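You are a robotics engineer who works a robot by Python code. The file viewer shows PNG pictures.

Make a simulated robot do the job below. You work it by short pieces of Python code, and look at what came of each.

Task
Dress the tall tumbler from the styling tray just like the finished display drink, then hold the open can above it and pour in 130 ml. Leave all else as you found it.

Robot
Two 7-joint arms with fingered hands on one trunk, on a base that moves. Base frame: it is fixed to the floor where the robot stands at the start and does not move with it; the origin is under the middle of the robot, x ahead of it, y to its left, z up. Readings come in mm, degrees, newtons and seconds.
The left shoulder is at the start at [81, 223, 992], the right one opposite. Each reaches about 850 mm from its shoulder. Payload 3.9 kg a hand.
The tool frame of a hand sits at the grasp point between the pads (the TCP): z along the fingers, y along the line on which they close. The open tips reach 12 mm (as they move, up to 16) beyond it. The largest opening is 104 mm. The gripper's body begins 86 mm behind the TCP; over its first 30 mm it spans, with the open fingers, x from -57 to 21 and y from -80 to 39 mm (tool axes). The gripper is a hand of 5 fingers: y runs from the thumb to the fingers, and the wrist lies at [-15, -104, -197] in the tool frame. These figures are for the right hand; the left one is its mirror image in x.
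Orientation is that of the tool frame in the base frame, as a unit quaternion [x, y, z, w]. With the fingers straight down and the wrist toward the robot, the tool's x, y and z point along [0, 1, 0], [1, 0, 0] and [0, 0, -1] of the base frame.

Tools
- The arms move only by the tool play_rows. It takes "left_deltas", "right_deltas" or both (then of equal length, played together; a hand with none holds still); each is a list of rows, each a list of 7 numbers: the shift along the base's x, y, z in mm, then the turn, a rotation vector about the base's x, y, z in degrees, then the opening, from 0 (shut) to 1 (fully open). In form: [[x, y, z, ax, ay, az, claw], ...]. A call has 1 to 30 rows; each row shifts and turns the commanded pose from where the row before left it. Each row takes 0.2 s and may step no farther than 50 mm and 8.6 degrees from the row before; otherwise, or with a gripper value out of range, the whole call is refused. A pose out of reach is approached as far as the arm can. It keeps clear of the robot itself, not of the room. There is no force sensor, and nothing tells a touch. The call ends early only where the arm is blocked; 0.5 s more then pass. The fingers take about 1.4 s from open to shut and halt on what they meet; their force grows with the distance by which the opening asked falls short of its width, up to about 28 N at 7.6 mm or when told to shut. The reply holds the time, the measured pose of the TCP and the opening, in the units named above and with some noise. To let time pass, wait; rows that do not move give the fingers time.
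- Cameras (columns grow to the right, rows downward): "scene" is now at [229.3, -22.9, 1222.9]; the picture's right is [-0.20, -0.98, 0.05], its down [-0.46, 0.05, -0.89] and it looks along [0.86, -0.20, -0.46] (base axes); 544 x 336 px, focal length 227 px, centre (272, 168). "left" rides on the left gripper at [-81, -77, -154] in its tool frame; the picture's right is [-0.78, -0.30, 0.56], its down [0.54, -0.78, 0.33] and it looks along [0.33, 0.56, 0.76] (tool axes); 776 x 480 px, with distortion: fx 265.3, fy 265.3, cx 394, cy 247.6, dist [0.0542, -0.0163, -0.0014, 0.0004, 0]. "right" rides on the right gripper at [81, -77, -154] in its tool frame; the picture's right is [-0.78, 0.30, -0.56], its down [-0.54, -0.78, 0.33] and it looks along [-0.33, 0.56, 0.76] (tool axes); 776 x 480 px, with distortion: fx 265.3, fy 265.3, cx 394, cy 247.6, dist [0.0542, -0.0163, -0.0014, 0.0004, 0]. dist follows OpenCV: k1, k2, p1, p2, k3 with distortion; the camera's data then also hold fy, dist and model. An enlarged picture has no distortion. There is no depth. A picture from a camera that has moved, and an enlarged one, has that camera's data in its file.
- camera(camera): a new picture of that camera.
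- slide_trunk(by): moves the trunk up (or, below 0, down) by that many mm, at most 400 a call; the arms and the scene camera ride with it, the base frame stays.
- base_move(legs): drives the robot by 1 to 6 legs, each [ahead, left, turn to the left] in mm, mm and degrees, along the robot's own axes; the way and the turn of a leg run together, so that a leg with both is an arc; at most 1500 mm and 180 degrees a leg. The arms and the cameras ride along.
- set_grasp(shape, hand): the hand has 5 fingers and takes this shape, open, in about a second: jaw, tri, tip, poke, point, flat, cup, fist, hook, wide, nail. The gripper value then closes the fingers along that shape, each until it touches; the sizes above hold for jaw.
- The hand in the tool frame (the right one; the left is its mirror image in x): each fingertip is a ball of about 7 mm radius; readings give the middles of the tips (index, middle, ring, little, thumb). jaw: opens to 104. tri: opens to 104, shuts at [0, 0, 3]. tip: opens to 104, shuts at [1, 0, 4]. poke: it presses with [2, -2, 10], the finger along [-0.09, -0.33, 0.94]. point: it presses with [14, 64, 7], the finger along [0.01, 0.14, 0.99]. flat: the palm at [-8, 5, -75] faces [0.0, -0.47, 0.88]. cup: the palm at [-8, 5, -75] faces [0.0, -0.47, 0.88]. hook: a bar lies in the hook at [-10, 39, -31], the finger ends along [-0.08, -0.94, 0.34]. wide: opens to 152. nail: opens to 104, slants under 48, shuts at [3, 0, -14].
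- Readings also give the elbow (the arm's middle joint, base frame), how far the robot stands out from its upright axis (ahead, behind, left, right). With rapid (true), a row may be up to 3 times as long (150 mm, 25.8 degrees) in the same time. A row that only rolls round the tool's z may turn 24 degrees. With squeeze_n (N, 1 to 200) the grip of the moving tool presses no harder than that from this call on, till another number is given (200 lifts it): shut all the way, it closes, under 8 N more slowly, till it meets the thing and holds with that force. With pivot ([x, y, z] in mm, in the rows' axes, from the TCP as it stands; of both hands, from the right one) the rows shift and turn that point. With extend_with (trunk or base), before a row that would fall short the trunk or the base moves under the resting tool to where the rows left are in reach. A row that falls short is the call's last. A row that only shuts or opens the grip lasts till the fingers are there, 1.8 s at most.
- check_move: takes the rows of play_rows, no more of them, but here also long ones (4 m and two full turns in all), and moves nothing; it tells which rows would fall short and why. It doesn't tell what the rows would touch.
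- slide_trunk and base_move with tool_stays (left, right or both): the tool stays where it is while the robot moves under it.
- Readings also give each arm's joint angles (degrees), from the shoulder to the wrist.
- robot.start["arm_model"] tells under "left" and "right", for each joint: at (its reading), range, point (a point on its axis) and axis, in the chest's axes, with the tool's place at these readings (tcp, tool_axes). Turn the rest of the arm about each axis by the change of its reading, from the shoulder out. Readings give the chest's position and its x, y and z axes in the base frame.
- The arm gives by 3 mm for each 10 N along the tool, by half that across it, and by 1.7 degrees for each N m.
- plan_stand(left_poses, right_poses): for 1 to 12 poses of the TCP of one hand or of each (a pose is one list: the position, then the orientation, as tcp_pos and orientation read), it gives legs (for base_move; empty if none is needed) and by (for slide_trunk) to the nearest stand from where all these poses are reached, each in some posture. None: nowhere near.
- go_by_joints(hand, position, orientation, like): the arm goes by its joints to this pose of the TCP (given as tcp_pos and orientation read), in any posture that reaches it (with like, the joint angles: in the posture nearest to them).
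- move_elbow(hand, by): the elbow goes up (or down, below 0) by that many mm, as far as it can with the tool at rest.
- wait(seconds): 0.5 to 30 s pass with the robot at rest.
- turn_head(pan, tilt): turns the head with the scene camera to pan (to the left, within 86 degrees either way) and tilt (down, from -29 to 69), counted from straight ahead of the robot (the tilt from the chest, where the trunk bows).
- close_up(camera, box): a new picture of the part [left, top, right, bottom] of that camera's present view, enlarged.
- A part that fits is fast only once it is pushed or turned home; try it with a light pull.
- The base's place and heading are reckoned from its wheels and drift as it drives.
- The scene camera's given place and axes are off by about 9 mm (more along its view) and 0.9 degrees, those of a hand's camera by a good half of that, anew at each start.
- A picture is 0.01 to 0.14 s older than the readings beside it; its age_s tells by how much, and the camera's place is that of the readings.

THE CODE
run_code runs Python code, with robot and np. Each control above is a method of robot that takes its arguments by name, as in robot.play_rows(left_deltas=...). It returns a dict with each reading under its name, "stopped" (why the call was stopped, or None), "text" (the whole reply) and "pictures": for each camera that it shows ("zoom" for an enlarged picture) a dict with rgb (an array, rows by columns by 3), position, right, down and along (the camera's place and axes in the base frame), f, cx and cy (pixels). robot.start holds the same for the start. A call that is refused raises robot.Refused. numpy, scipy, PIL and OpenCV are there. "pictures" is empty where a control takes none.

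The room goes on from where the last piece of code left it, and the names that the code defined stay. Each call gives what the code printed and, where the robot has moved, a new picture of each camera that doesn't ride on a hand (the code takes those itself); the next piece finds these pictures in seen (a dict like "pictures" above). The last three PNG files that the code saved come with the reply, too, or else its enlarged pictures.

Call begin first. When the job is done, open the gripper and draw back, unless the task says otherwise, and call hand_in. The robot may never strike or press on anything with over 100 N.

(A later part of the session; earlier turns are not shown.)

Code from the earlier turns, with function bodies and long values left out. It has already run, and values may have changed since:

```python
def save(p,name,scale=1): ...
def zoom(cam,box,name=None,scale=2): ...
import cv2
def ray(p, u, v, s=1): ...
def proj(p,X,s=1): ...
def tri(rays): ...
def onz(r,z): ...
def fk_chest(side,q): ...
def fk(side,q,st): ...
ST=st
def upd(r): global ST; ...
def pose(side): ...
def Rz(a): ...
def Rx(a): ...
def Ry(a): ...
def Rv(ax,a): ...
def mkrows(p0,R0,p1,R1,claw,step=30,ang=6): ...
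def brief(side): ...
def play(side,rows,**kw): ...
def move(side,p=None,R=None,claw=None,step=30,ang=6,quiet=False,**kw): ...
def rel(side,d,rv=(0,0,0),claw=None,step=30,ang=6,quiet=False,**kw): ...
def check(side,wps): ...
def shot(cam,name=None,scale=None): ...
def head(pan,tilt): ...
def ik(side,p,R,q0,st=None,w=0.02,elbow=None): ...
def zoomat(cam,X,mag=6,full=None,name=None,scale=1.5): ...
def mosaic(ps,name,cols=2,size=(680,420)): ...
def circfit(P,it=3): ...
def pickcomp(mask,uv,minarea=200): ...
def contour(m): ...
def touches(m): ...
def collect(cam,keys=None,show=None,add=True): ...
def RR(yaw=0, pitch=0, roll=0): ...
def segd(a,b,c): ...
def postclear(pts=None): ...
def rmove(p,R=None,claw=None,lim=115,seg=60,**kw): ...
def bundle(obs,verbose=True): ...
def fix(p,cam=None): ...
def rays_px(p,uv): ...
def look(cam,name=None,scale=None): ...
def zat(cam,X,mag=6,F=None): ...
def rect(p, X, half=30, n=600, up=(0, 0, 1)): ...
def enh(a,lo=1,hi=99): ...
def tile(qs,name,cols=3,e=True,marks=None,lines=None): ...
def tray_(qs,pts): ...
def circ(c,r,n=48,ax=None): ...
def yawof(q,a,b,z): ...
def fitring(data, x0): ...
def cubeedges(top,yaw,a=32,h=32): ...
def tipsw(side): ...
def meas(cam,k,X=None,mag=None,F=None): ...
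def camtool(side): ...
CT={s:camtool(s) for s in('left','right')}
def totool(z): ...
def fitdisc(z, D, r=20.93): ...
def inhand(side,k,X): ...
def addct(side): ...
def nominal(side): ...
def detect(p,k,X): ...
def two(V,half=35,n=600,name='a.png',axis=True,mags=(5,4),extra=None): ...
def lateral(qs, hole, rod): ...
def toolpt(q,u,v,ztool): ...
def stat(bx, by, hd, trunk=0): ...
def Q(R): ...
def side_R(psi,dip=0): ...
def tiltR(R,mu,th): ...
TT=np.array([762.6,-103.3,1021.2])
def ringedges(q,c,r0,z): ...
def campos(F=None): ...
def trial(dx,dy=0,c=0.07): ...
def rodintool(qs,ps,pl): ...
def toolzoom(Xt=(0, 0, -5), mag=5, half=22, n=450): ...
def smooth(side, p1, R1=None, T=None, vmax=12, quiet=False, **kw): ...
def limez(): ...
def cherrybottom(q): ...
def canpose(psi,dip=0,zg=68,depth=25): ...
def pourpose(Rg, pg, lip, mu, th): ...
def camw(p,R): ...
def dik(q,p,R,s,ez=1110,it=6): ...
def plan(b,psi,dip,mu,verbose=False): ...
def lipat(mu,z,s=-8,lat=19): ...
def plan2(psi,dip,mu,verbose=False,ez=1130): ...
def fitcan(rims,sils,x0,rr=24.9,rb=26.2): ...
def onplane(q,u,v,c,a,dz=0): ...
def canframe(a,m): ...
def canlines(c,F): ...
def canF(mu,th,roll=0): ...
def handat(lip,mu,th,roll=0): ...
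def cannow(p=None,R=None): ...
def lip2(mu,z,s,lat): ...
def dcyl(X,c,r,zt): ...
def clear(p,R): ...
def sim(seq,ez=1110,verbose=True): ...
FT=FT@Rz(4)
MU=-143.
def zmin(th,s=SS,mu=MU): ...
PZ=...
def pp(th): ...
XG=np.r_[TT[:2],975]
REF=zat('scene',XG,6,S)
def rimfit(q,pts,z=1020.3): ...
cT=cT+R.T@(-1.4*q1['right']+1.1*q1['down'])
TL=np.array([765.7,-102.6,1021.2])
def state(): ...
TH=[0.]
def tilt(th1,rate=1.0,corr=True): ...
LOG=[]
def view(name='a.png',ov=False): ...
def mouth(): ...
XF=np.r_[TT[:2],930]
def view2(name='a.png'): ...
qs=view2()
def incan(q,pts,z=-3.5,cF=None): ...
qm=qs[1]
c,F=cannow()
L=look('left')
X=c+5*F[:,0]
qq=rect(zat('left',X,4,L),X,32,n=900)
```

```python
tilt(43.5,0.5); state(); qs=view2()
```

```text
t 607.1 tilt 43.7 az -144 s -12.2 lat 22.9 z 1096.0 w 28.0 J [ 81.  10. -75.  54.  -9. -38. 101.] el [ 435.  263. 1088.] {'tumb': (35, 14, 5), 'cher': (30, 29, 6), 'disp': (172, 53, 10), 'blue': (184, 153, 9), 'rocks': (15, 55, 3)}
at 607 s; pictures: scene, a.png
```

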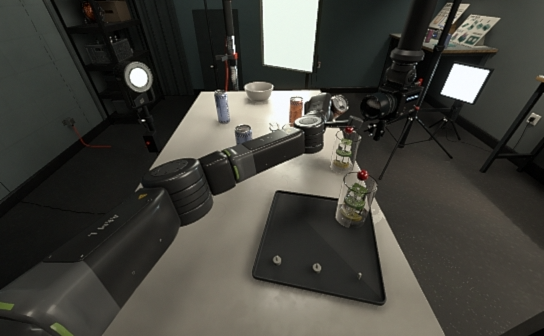

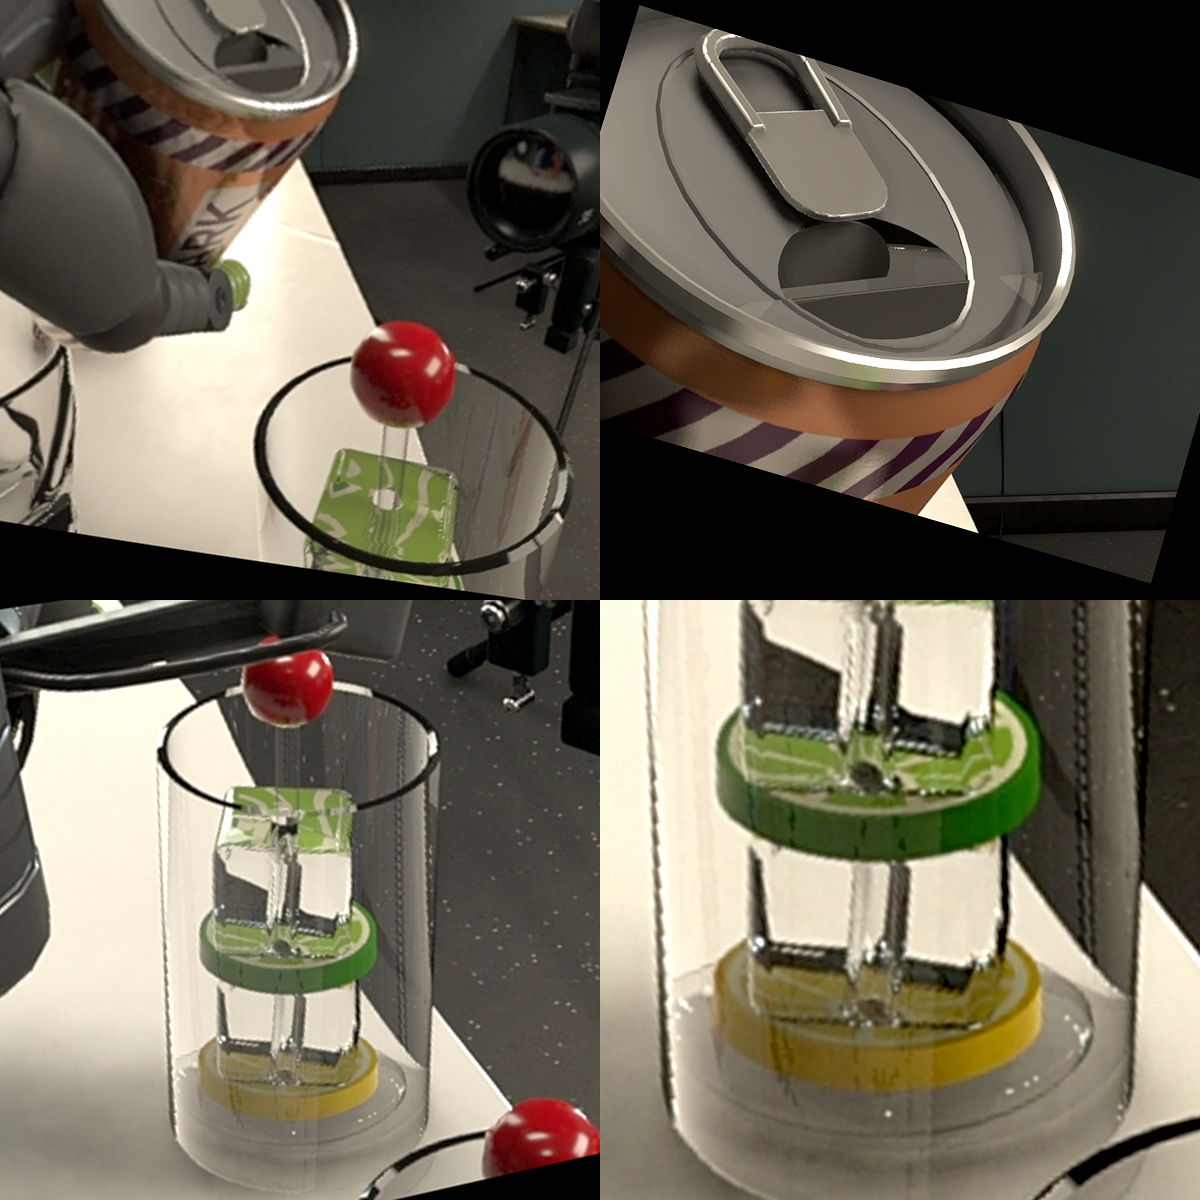

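```python
print(incan(qs[1],[(752,304),(785,299),(965,279),(1040,273)],-3).tolist())
tilt(46.5,0.5); state(); qs=view2()
```

```text
[[11.497793434149031, -11.550855281345868], [11.377586878790439, -8.331354909195369], [11.451005008599417, 11.020941561515315], [11.75743415543495, 20.144793746357223]]
t 608.7 tilt 46.8 az -143 s -12.3 lat 20.9 z 1091.2 w 28.2 J [ 80.   9. -76.  53. -13. -38. 102.] el [ 433.  263. 1087.] {'tumb': (35, 14, 5), 'cher': (28, 29, 6), 'disp': (172, 49, 11), 'blue': (184, 153, 9), 'rocks': (14, 56, 3)}
at 609 s; pictures: scene, a.png
```

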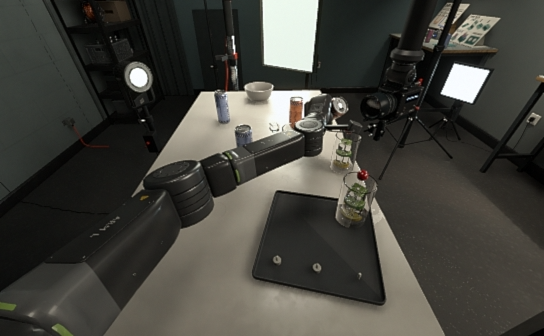

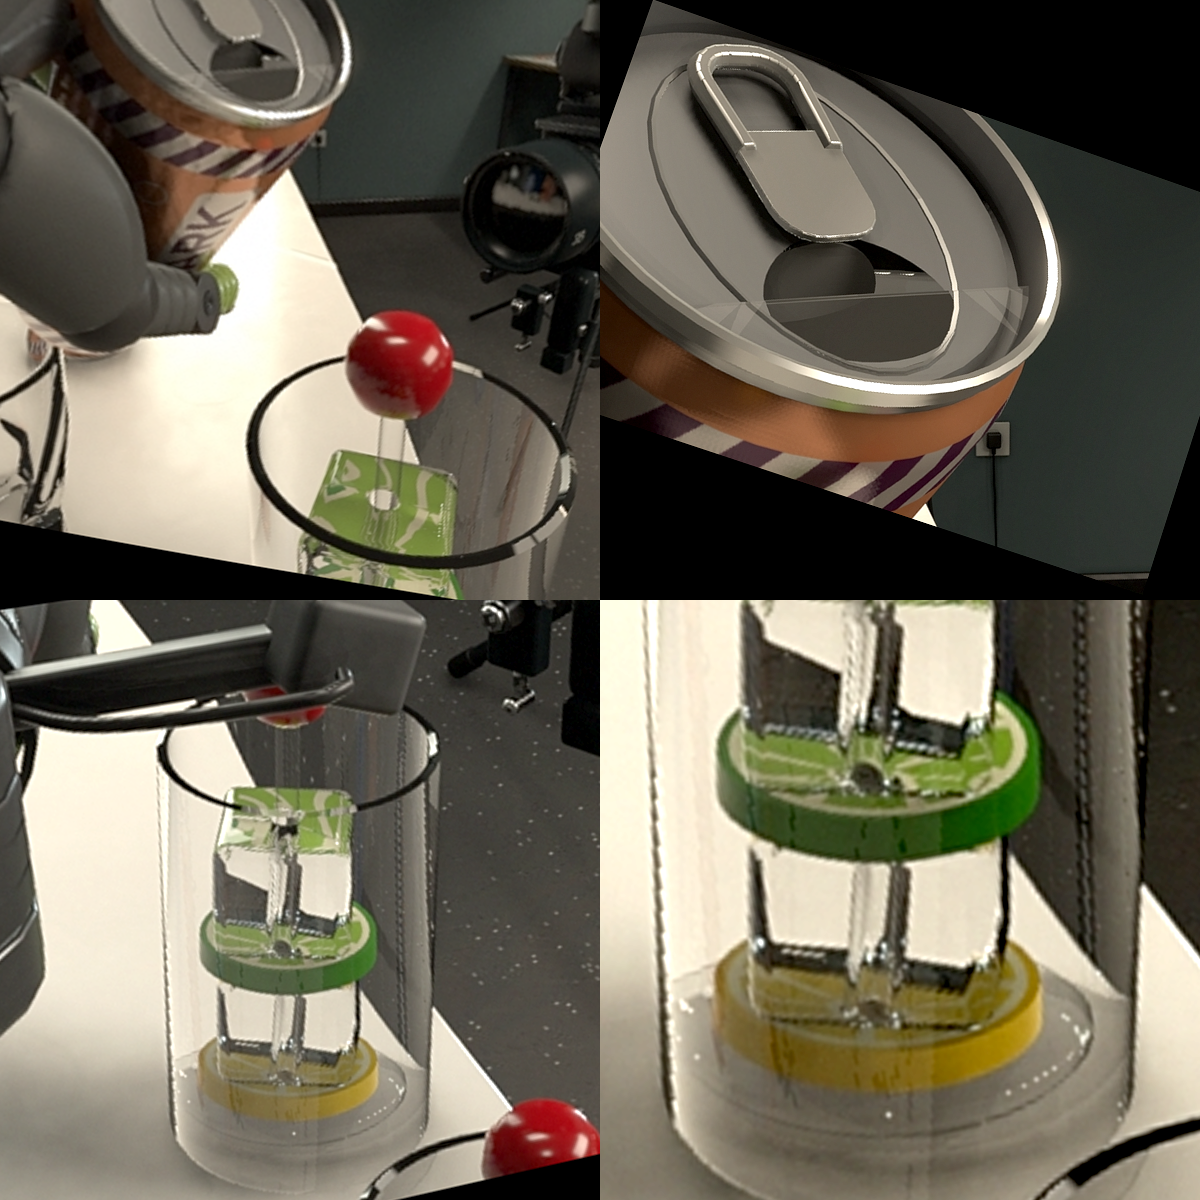

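```python
def toolof(q):
    Rc=np.array([q['right'],q['down'],q['along']]).T; R=Rc@CT['left'][1].T; return np.array(q['position'])-R@CT['left'][0],R
def mouth():
    L=look('left'); Xc=CT['left'][1].T@(cT+FT[:,0]*10-CT['left'][0])
    def W(q): return np.array(q['position'])+np.array([q['right'],q['down'],q['along']]).T@Xc
    Z=zat('left',W(L),5,L); p,R=toolof(Z); c,F=cannow(p,R)
    # straight-on view of the plane 3 mm under the rim: x down, y right, 12 px per mm
    n=600; yy,xx=np.meshgrid((np.arange(n)-300)/12,(np.arange(n)-300)/12)
    P=c+np.c_[xx.ravel(),yy.ravel(),-3+0*xx.ravel()]@F.T; m=proj(Z,P).astype(np.float32)
    return dict(rgb=cv2.remap(Z['rgb'],m[:,0].reshape(n,n),m[:,1].reshape(n,n),cv2.INTER_CUBIC),Z=Z,th=np.degrees(np.arccos(F[2,2]))),L
def view2(name='a.png'):
    qm,L=mouth(); c,F=cannow(); lip=c+24.9*F[:,0]
    S=look('scene'); Z=zat('scene',XG,6,S)
    qs=[rect(L,lip-[0,0,30],60),qm,rect(Z,XG,80),rect(Z,XF+[0,0,12],45)]
    tile(qs,name,cols=2); LOG.append(dict(th=TH[0],t=ST['t'],F=F,Z=Z,L=L,qs=qs)); print('cam tilt %.1f'%qm['th']); return qs
old=pp(TH[0])[0]; PZ[PZ[:,0]>=40,2]=-7; LAT=21.
d=pp(TH[0])[0]-old; play('left',[[*map(float,d/4),0,0,0,0.0]]*4)
state(); q0=view2('b.png')
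tilt(49,0.5); state(); qs=view2()
print([ (t,clear(*pp(t))) for t in (60,70,80,90)])
```

```text
t 609.8 tilt 46.8 az -143 s -6.7 lat 20.7 z 1090.8 w 28.2 J [ 80.   9. -76.  53. -13. -39. 102.] el [ 433.  262. 1083.] {'tumb': (31, 10, 5), 'cher': (23, 25, 6), 'disp': (167, 45, 10), 'blue': (186, 157, 9), 'rocks': (16, 57, 3)}
cam tilt 46.8
t 611.2 tilt 49.3 az -143 s -7.1 lat 20.2 z 1085.8 w 27.9 J [ 79.   9. -76.  53. -17. -38. 104.] el [ 429.  259. 1080.] {'tumb': (30, 10, 5), 'cher': (22, 26, 6), 'disp': (167, 40, 11), 'blue': (186, 155, 9), 'rocks': (14, 56, 3)}
cam tilt 49.2
[(60, {'tumb': (29, 14, 6), 'cher': (14, 31, 6), 'disp': (163, 27, 11), 'blue': (182, 151, 10), 'rocks': (14, 55, 5)}), (70, {'tumb': (28, 16, 6), 'cher': (7, 35, 6), 'disp': (161, 27, 11), 'blue': (181, 147, 10), 'rocks': (22, 50, 5)}), (80, {'tumb': (34, 22, 6), 'cher': (8, 37, 7), 'disp': (160, 30, 11), 'blue': (182, 143, 10), 'rocks': (44, 53, 5)}), (90, {'tumb': (39, 29, 6), 'cher': (9, 38, 7), 'disp': (157, 36, 11), 'blue': (187, 138, 10), 'rocks': (66, 59, 5)})]
at 611 s; pictures: scene, b.png, a.png
```

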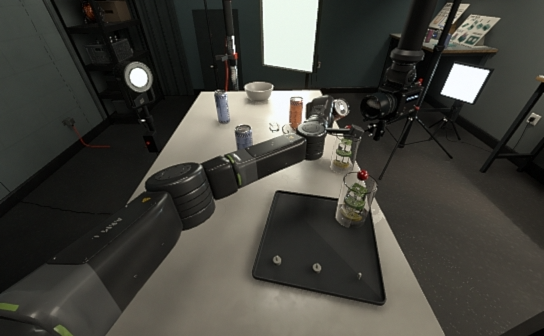

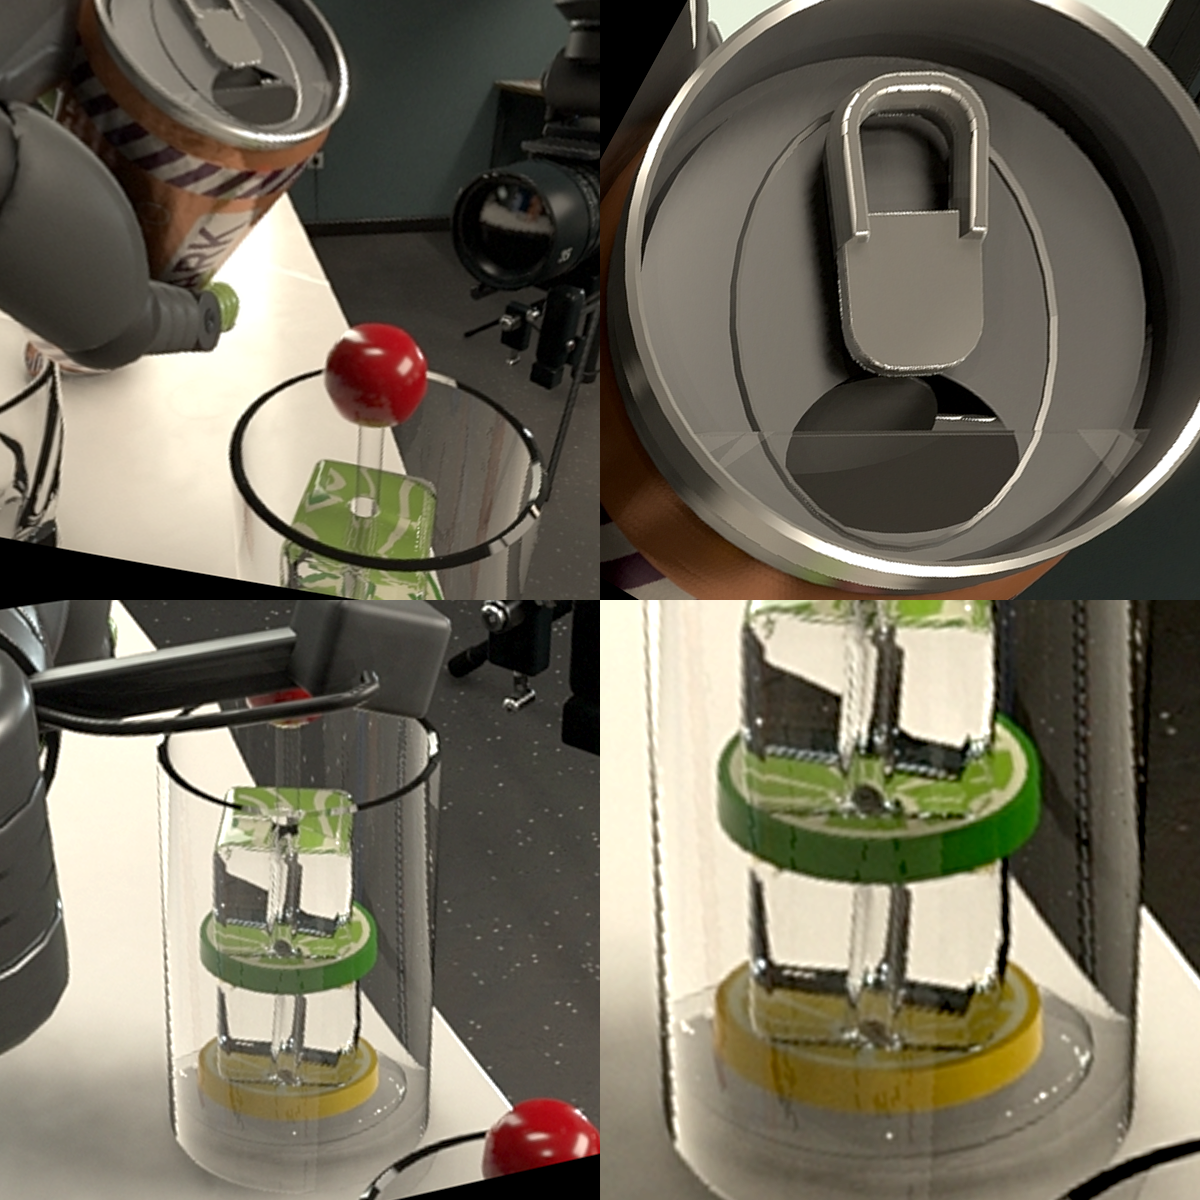

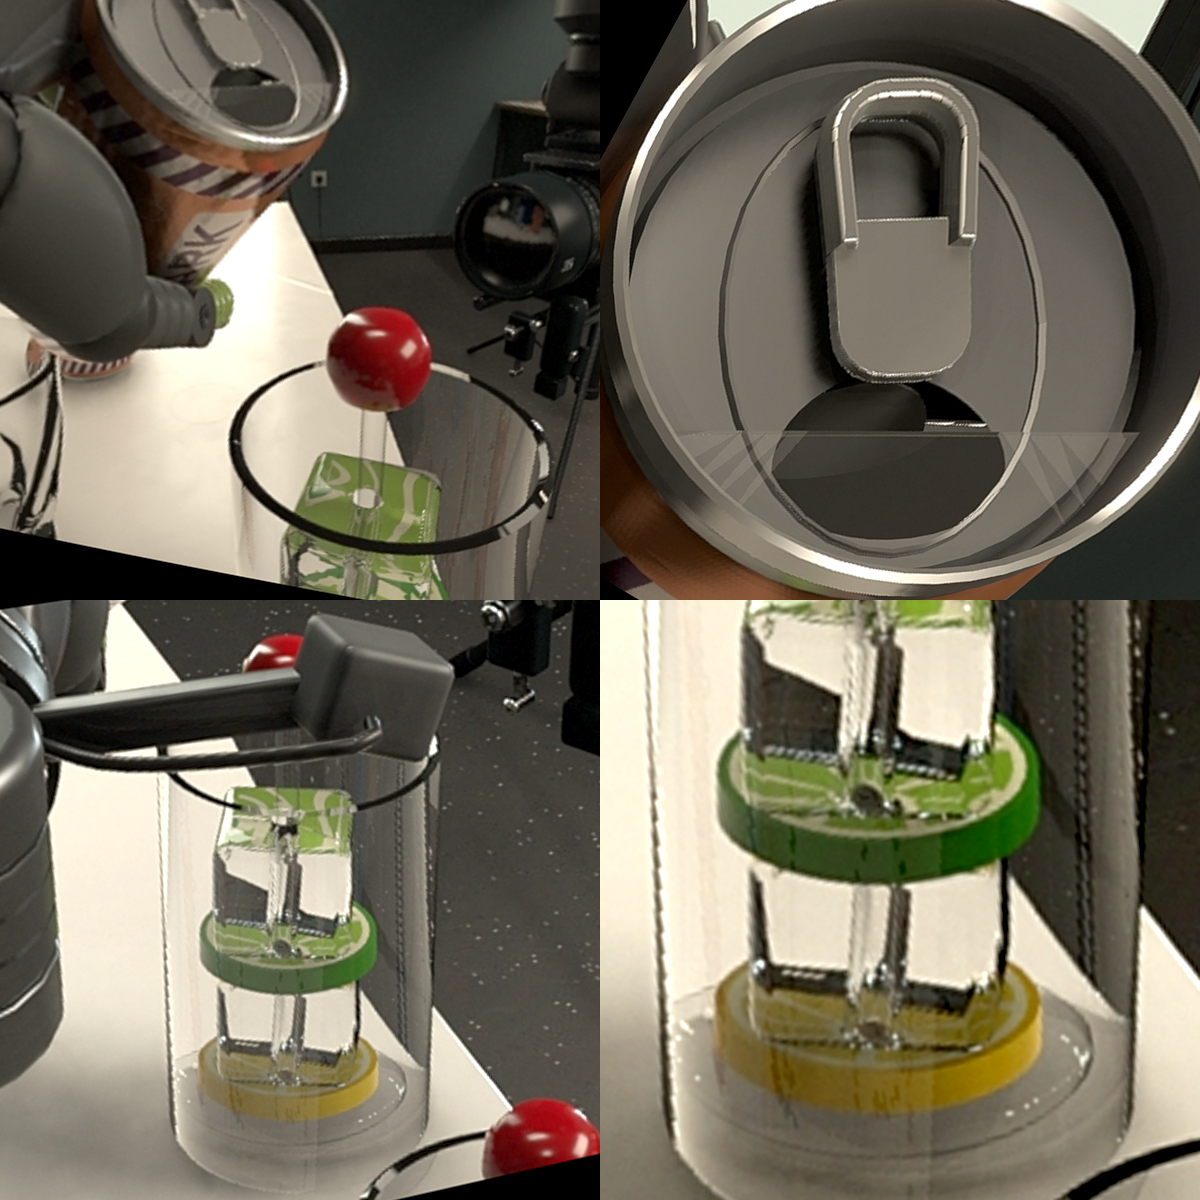

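```python
PZ[PZ[:,0]>=70,2]=[-8,-11,-13]; PZ[PZ[:,0]>=50,1]=[1087,1080,1074,1068,1064,1063,1063]
tilt(52,0.5); qs=view2(); state()
```

```text
cam tilt 52.1
t 612.8 tilt 52.2 az -143 s -8.5 lat 21.0 z 1084.4 w 27.9 J [ 80.   9. -78.  52. -20. -38. 106.] el [ 433.  260. 1084.] {'tumb': (32, 14, 5), 'cher': (23, 29, 6), 'disp': (167, 37, 11), 'blue': (184, 153, 9), 'rocks': (14, 60, 3)}
at 614 s; pictures: scene, a.png
```

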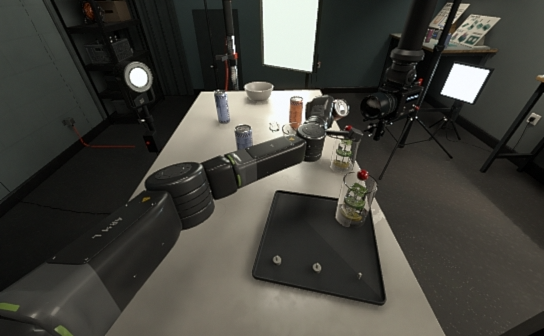

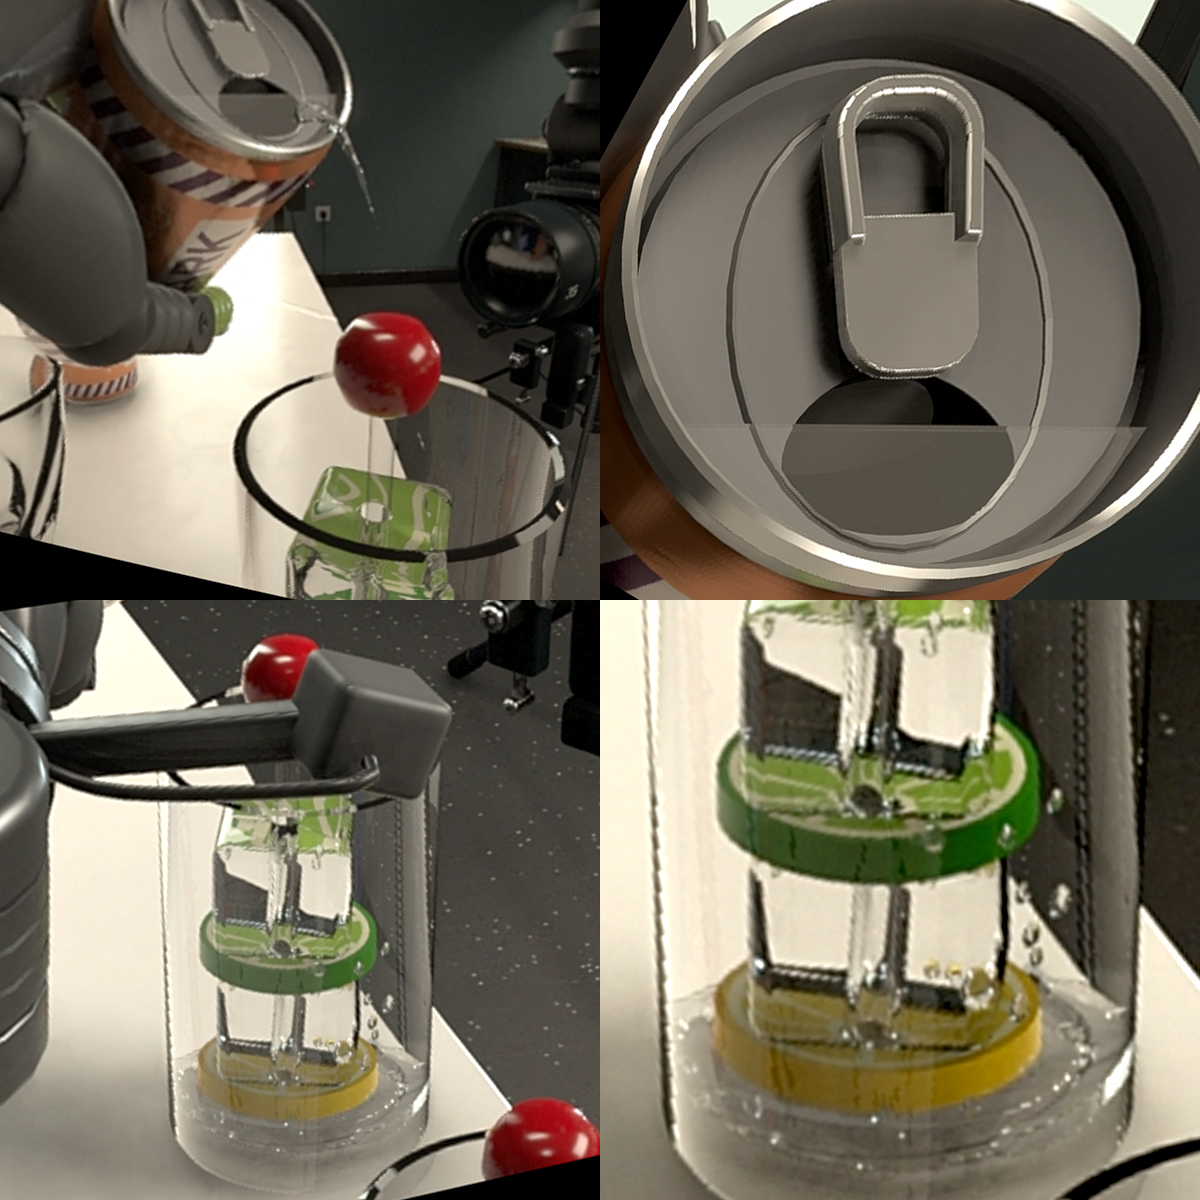

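```python
mv=np.array([np.cos(np.radians(MU)),np.sin(np.radians(MU)),0]); nv=np.array([mv[1],-mv[0],0])
def track(q,pts,lat=LAT):
    n=q['rgb'].shape[0]
    for u,v in pts:
        o,d=ray(q,u%n,v%n); P=o+d*(lat-(o-TL)@nv)/(d@nv); print('s %.1f z %.1f'%((P-TL)@mv,P[2]))
track(qs[0],[(302,110),(335,125),(355,160),(372,210),(428,530),(438,585)])
Lp=LOG[-1]['L']; X=lip2(MU,1035,5,LAT)
tile([rect(Lp,X,65,n=900)],'b.png')
qs=view2(); state()
```

```text
s -8.0 z 1090.5
s 0.7 z 1088.2
s 5.7 z 1082.8
s 10.0 z 1075.0
s 26.4 z 1021.1
s 29.5 z 1011.2
cam tilt 52.1
t 612.8 tilt 52.2 az -143 s -8.5 lat 21.0 z 1084.4 w 27.9 J [ 80.   9. -78.  52. -20. -38. 106.] el [ 433.  260. 1084.] {'tumb': (32, 14, 5), 'cher': (23, 29, 6), 'disp': (167, 37, 11), 'blue': (184, 153, 9), 'rocks': (14, 60, 3)}
at 616 s; pictures: b.png, a.png
```

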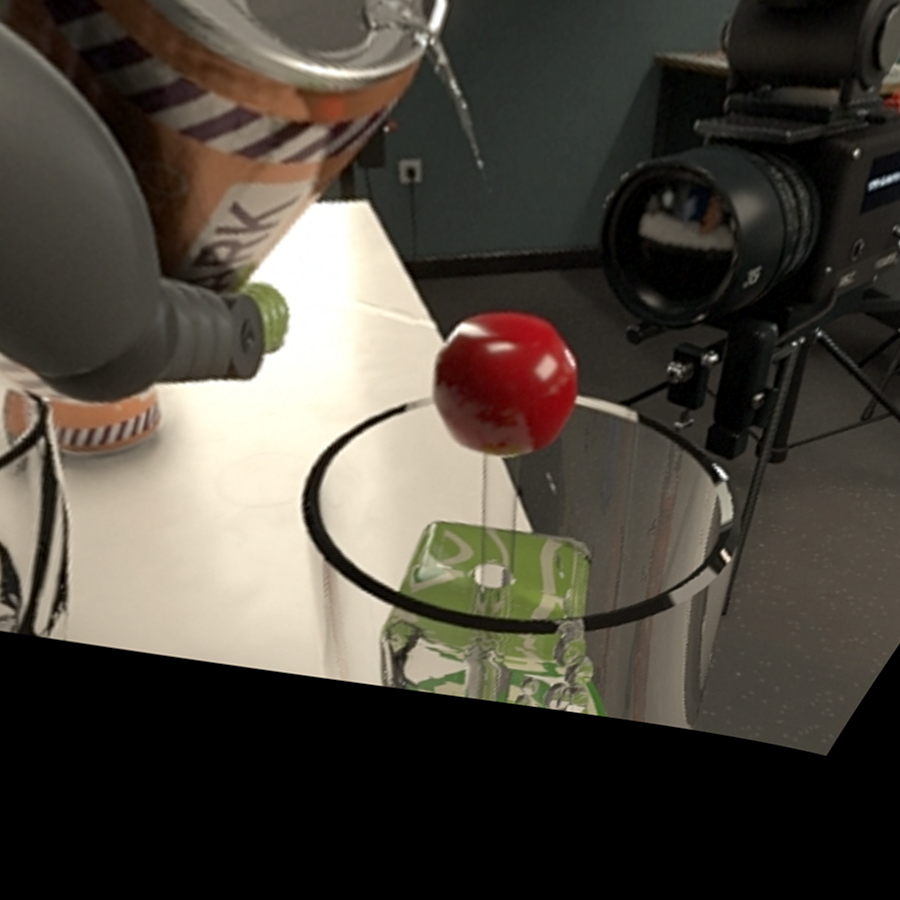

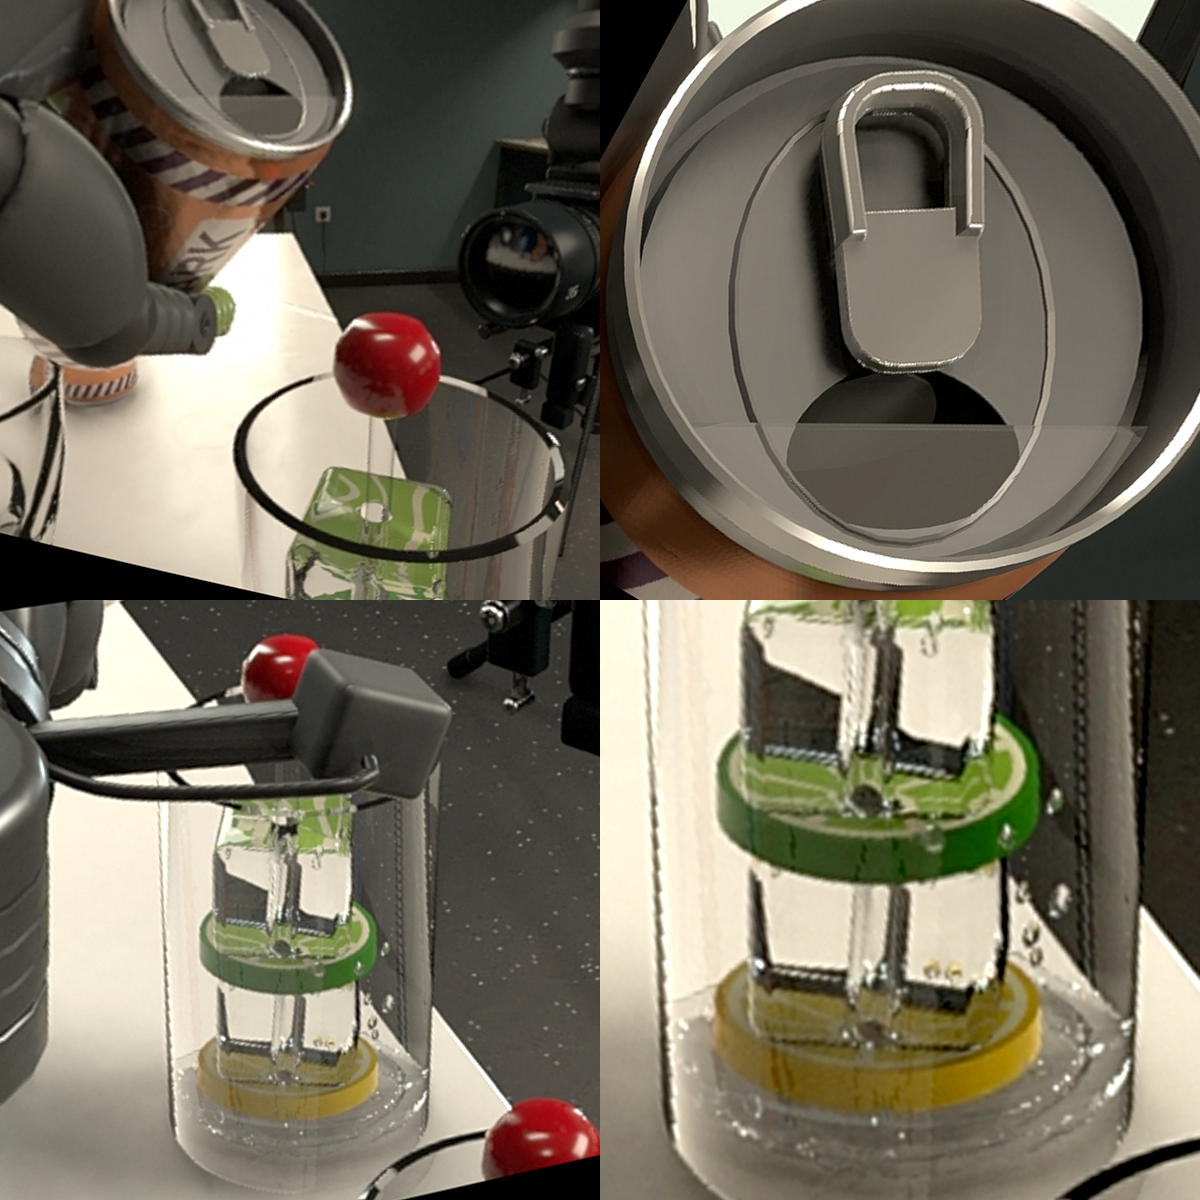

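```python
qb=rect(Lp,X,65,n=900)
for (u,v) in [(383,15),(420,35),(482,168),(550,480),(570,630),(572,690)]:
    o,d=ray(qb,u,v); s=''
    for lat in (5,13,21,27):
        P=o+d*(lat-(o-TL)@nv)/(d@nv); s+=' | lat %d: s %.1f z %.1f'%(lat,(P-TL)@mv,P[2])
    print((u,v),s)
p,R=toolof(Lp); c,F=cannow(p,R)
lip=c+24.9*F[:,0]; print('lip',(lip-TL)@mv,(lip-TL)@nv,lip[2], 'cam',(o-TL)@mv,(o-TL)@nv,o[2])
o,d=ray(qb,383,15); o=F.T@(o-c); d=F.T@d
for y in (-4,0,4,8): print(y,o+d*(y-o[1])/d[1])
print('cube corner', [ ((onz(qb,u,v,998)-TL)@mv,(onz(qb,u,v,998)-TL)@nv) for u,v in [(580,625),(590,545),(430,522),(385,615)]])
qq=rect(Lp,lip+[0,0,0],30,n=900)
tile([qq],'a.png',marks=[c+9.5*F[:,0],c+19*F[:,0]-3*F[:,2],lip])
tile([rect(Lp,np.r_[TL[:2],1015],45,n=900)],'b.png',lines=[circ(TL,35.3)])
```

```text
(383, 15)  | lat 5: s -24.9 z 1089.4 | lat 13: s -15.6 z 1089.6 | lat 21: s -6.2 z 1089.9 | lat 27: s 0.7 z 1090.1
(420, 35)  | lat 5: s -17.1 z 1087.0 | lat 13: s -8.5 z 1087.5 | lat 21: s 0.1 z 1088.0 | lat 27: s 6.6 z 1088.4
(482, 168)  | lat 5: s -4.6 z 1070.7 | lat 13: s 2.8 z 1072.7 | lat 21: s 10.2 z 1074.7 | lat 27: s 15.8 z 1076.2
(550, 480)  | lat 5: s 11.3 z 1025.6 | lat 13: s 17.3 z 1031.8 | lat 21: s 23.2 z 1038.0 | lat 27: s 27.7 z 1042.7
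(570, 630)  | lat 5: s 17.8 z 998.4 | lat 13: s 23.2 z 1007.1 | lat 21: s 28.5 z 1015.9 | lat 27: s 32.5 z 1022.4
(572, 690)  | lat 5: s 19.5 z 985.4 | lat 13: s 24.7 z 995.3 | lat 21: s 29.9 z 1005.3 | lat 27: s 33.8 z 1012.8
lip -8.45737601117127 22.00325751001402 1083.1527251192388 cam 75.1347521094152 90.85313040569012 1092.1901550709808
-4 [24.39 -4.   10.69]
0 [21.66  0.    6.9 ]
4 [18.93  4.    3.11]
8 [16.19  8.   -0.68]
Traceback (most recent call last):
  File "code145", line 12, in <module>
    print('cube corner', [ ((onz(qb,u,v,998)-TL)@mv,(onz(qb,u,v,998)-TL)@nv) for u,v in [(580,625),(590,545),(430,522),(385,615)]])
                             ~~~^^^^^^^^^^^^
TypeError: onz() takes 2 positional arguments but 4 were given
at 616 s; pictures: none, as the robot has not moved
```

```python
def cross_s(th,z,s,v):
    t=np.radians(th); s0=s-5*np.cos(t)-2*np.sin(t); z0=z+5*np.sin(t)-2*np.cos(t); vx,vz=v*np.sin(t),v*np.cos(t)
    T=(vz+np.sqrt(vz*vz+2*9810*(z0-1021)))/9810; return round(s0),round(s0+vx*T)
print('check',cross_s(52,1084,-8.5,360))
def zmin2(th,s,lat=20):
    for z in np.arange(1030,1220,1.):
        p,R=handat(lip2(MU,z,s,lat),MU,th); c=clear(p,R)
        if min(c['tumb'][:2])>=10 and min(c['cher'][:2])>=8 and min(c['rocks'][:2])>=11: return z,c
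for th in (45,52,56,60,65,70,75,80,85,90):
    z,c=zmin2(th,-26); print(th,z,c,cross_s(th,z,-26,360),cross_s(th,z,-26,440))
```

```text
check (-13, 27)
45 1095.0 {'tumb': (44, 25, 5), 'cher': (39, 37, 6), 'disp': (185, 64, 10), 'blue': (182, 142, 10), 'rocks': (11, 56, 3)} (-31, 8) (-31, 19)
52 1086.0 {'tumb': (44, 26, 6), 'cher': (34, 41, 6), 'disp': (183, 52, 11), 'blue': (180, 138, 10), 'rocks': (11, 50, 5)} (-31, 10) (-31, 21)
56 1079.0 {'tumb': (42, 26, 6), 'cher': (29, 43, 6), 'disp': (181, 47, 11), 'blue': (180, 136, 10), 'rocks': (11, 46, 5)} (-30, 10) (-30, 20)
60 1072.0 {'tumb': (38, 26, 6), 'cher': (24, 44, 7), 'disp': (180, 44, 11), 'blue': (179, 133, 10), 'rocks': (11, 41, 5)} (-30, 9) (-30, 19)
65 1062.0 {'tumb': (32, 27, 6), 'cher': (17, 45, 7), 'disp': (179, 43, 11), 'blue': (178, 131, 10), 'rocks': (11, 36, 5)} (-30, 7) (-30, 16)
70 1052.0 {'tumb': (25, 27, 7), 'cher': (13, 45, 7), 'disp': (178, 44, 11), 'blue': (178, 129, 10), 'rocks': (11, 31, 5)} (-30, 4) (-30, 12)
75 1041.0 {'tumb': (16, 26, 7), 'cher': (13, 46, 7), 'disp': (177, 45, 11), 'blue': (178, 127, 10), 'rocks': (11, 26, 5)} (-29, -1) (-29, 6)
80 1034.0 {'tumb': (10, 25, 7), 'cher': (12, 46, 7), 'disp': (175, 47, 11), 'blue': (178, 125, 10), 'rocks': (15, 24, 5)} (-29, -5) (-29, 1)
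85 1034.0 {'tumb': (10, 26, 7), 'cher': (12, 47, 7), 'disp': (174, 50, 11), 'blue': (178, 123, 10), 'rocks': (27, 25, 5)} (-28, -6) (-28, 0)
90 1033.0 {'tumb': (10, 26, 7), 'cher': (11, 47, 8), 'disp': (172, 53, 11), 'blue': (179, 120, 10), 'rocks': (37, 27, 5)} (-28, -7) (-28, -2)
at 616 s; pictures: none, as the robot has not moved
```

```python
for th in (48,52,56,60,65,70,75,80,85,90):
    z,c=zmin2(th,-25,-17); print(th,z,c,cross_s(th,z,-25,360),cross_s(th,z,-25,440))
```

```text
48 1086.0 {'tumb': (40, 10, 6), 'cher': (33, 16, 7), 'disp': (202, 54, 10), 'blue': (218, 153, 10), 'rocks': (25, 63, 3)} (-30, 9) (-30, 20)
52 1081.0 {'tumb': (39, 10, 6), 'cher': (30, 16, 7), 'disp': (201, 52, 10), 'blue': (217, 151, 10), 'rocks': (25, 65, 3)} (-30, 9) (-30, 20)
56 1076.0 {'tumb': (38, 10, 6), 'cher': (26, 17, 7), 'disp': (200, 52, 10), 'blue': (216, 150, 10), 'rocks': (26, 64, 5)} (-29, 10) (-29, 20)
60 1069.0 {'tumb': (35, 10, 6), 'cher': (21, 17, 7), 'disp': (199, 53, 10), 'blue': (216, 148, 10), 'rocks': (26, 60, 5)} (-29, 9) (-29, 19)
65 1062.0 {'tumb': (31, 10, 7), 'cher': (17, 19, 7), 'disp': (197, 54, 10), 'blue': (215, 146, 10), 'rocks': (28, 57, 5)} (-29, 8) (-29, 17)
70 1059.0 {'tumb': (31, 10, 7), 'cher': (15, 20, 7), 'disp': (196, 56, 10), 'blue': (215, 144, 10), 'rocks': (33, 55, 6)} (-29, 7) (-29, 17)
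75 1067.0 {'tumb': (40, 10, 11), 'cher': (20, 21, 7), 'disp': (196, 58, 10), 'blue': (216, 142, 10), 'rocks': (48, 60, 6)} (-28, 10) (-28, 20)
80 1077.0 {'tumb': (51, 10, 11), 'cher': (29, 24, 7), 'disp': (197, 60, 10), 'blue': (218, 141, 10), 'rocks': (67, 68, 6)} (-28, 14) (-28, 24)
85 1087.0 {'tumb': (63, 10, 11), 'cher': (37, 25, 11), 'disp': (198, 63, 10), 'blue': (223, 139, 10), 'rocks': (87, 78, 6)} (-27, 17) (-27, 27)
90 1096.0 {'tumb': (73, 10, 11), 'cher': (46, 22, 11), 'disp': (199, 66, 10), 'blue': (229, 138, 10), 'rocks': (106, 88, 6)} (-27, 19) (-27, 29)
at 616 s; pictures: none, as the robot has not moved
```

```python
PZ=np.array([(0,1188,-45),(10,1172,-30),(20,1145,-28),(30,1122,-27),(40,1105,-26),(45,1096,-26),(52,1086,-25),(56,1079,-25),(60,1072,-25),(65,1063,-24.5),(70,1054,-24),(75,1046,-23),(80,1044,-22),(95,1044,-22)]); LAT=20.5
d=pp(TH[0])[0]-pose('left')[0]; s=np.diff((1-np.cos(np.linspace(0,np.pi,11)))/2)
play('left',[[*map(float,d*k),0,0,0,0.0] for k in s]); state()
def pourstep(th,rate=0.4,n=3):
    tilt(th,rate); Ls=[look('left') for _ in range(n)]; Ls.append(zat('scene',np.r_[TT[:2],1020],4,look('scene')))
    c,F=cannow(); X=lip2(MU,(c[2]-15+1000)/2+5,0,LAT)
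    tile([rect(q,X,60) for q in Ls],'b.png',cols=2); state(); return Ls
Ls=pourstep(55)
```

```text
t 618.1 tilt 52.2 az -143 s -23.1 lat 19.4 z 1086.0 w 27.5 J [ 80.   9. -77.  49. -21. -35. 106.] el [ 432.  260. 1085.] {'tumb': (43, 24, 6), 'cher': (32, 38, 6), 'disp': (180, 50, 11), 'blue': (182, 141, 10), 'rocks': (12, 53, 5)}
t 620.2 tilt 55.2 az -143 s -26.1 lat 22.7 z 1080.6 w 27.5 J [ 80.   9. -77.  49. -25. -35. 107.] el [ 431.  262. 1084.] {'tumb': (43, 28, 6), 'cher': (31, 44, 6), 'disp': (181, 47, 11), 'blue': (177, 135, 10), 'rocks': (10, 46, 5)}
at 621 s; pictures: scene, b.png
```

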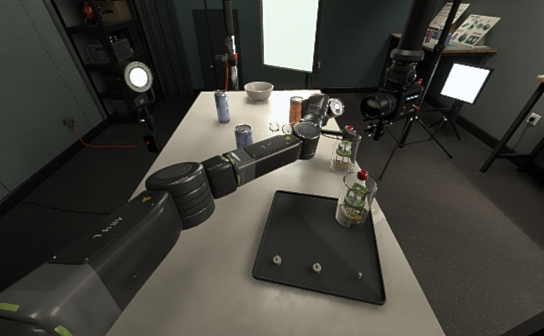

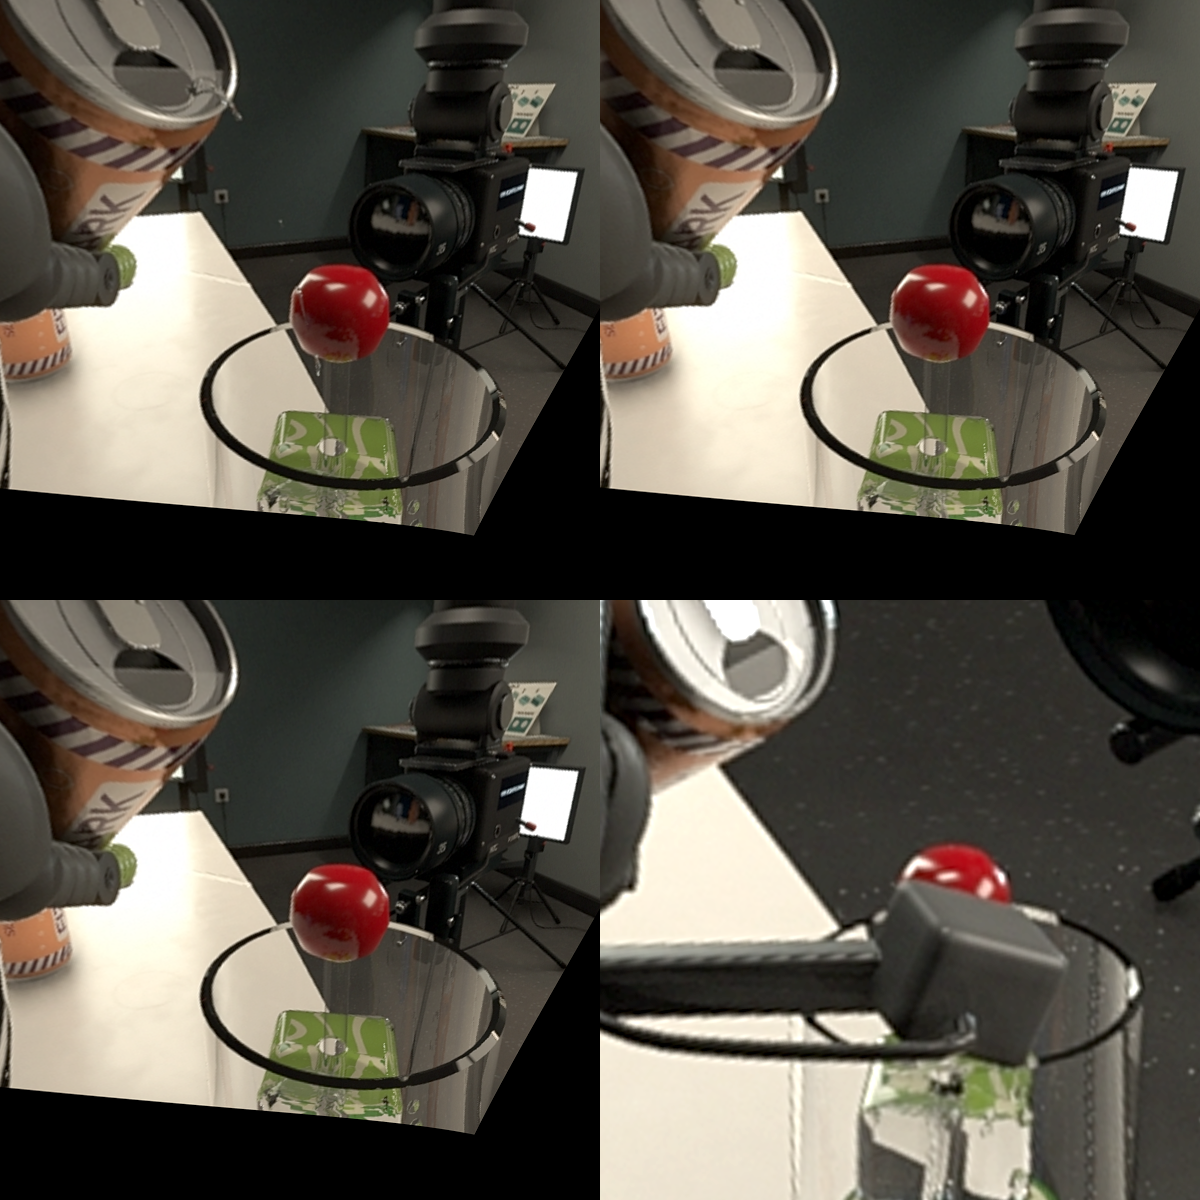

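```python
Ls=pourstep(63,0.4,3); robot.wait(seconds=1); qs=view2()
```

```text
t 626.6 tilt 63.1 az -143 s -24.5 lat 19.2 z 1064.3 w 26.5 J [ 78.   8. -78.  45. -38. -35. 113.] el [ 428.  252. 1074.] {'tumb': (32, 24, 6), 'cher': (18, 43, 7), 'disp': (178, 42, 11), 'blue': (180, 133, 10), 'rocks': (9, 38, 5)}
cam tilt 63.0
at 631 s; pictures: scene, b.png, a.png
```

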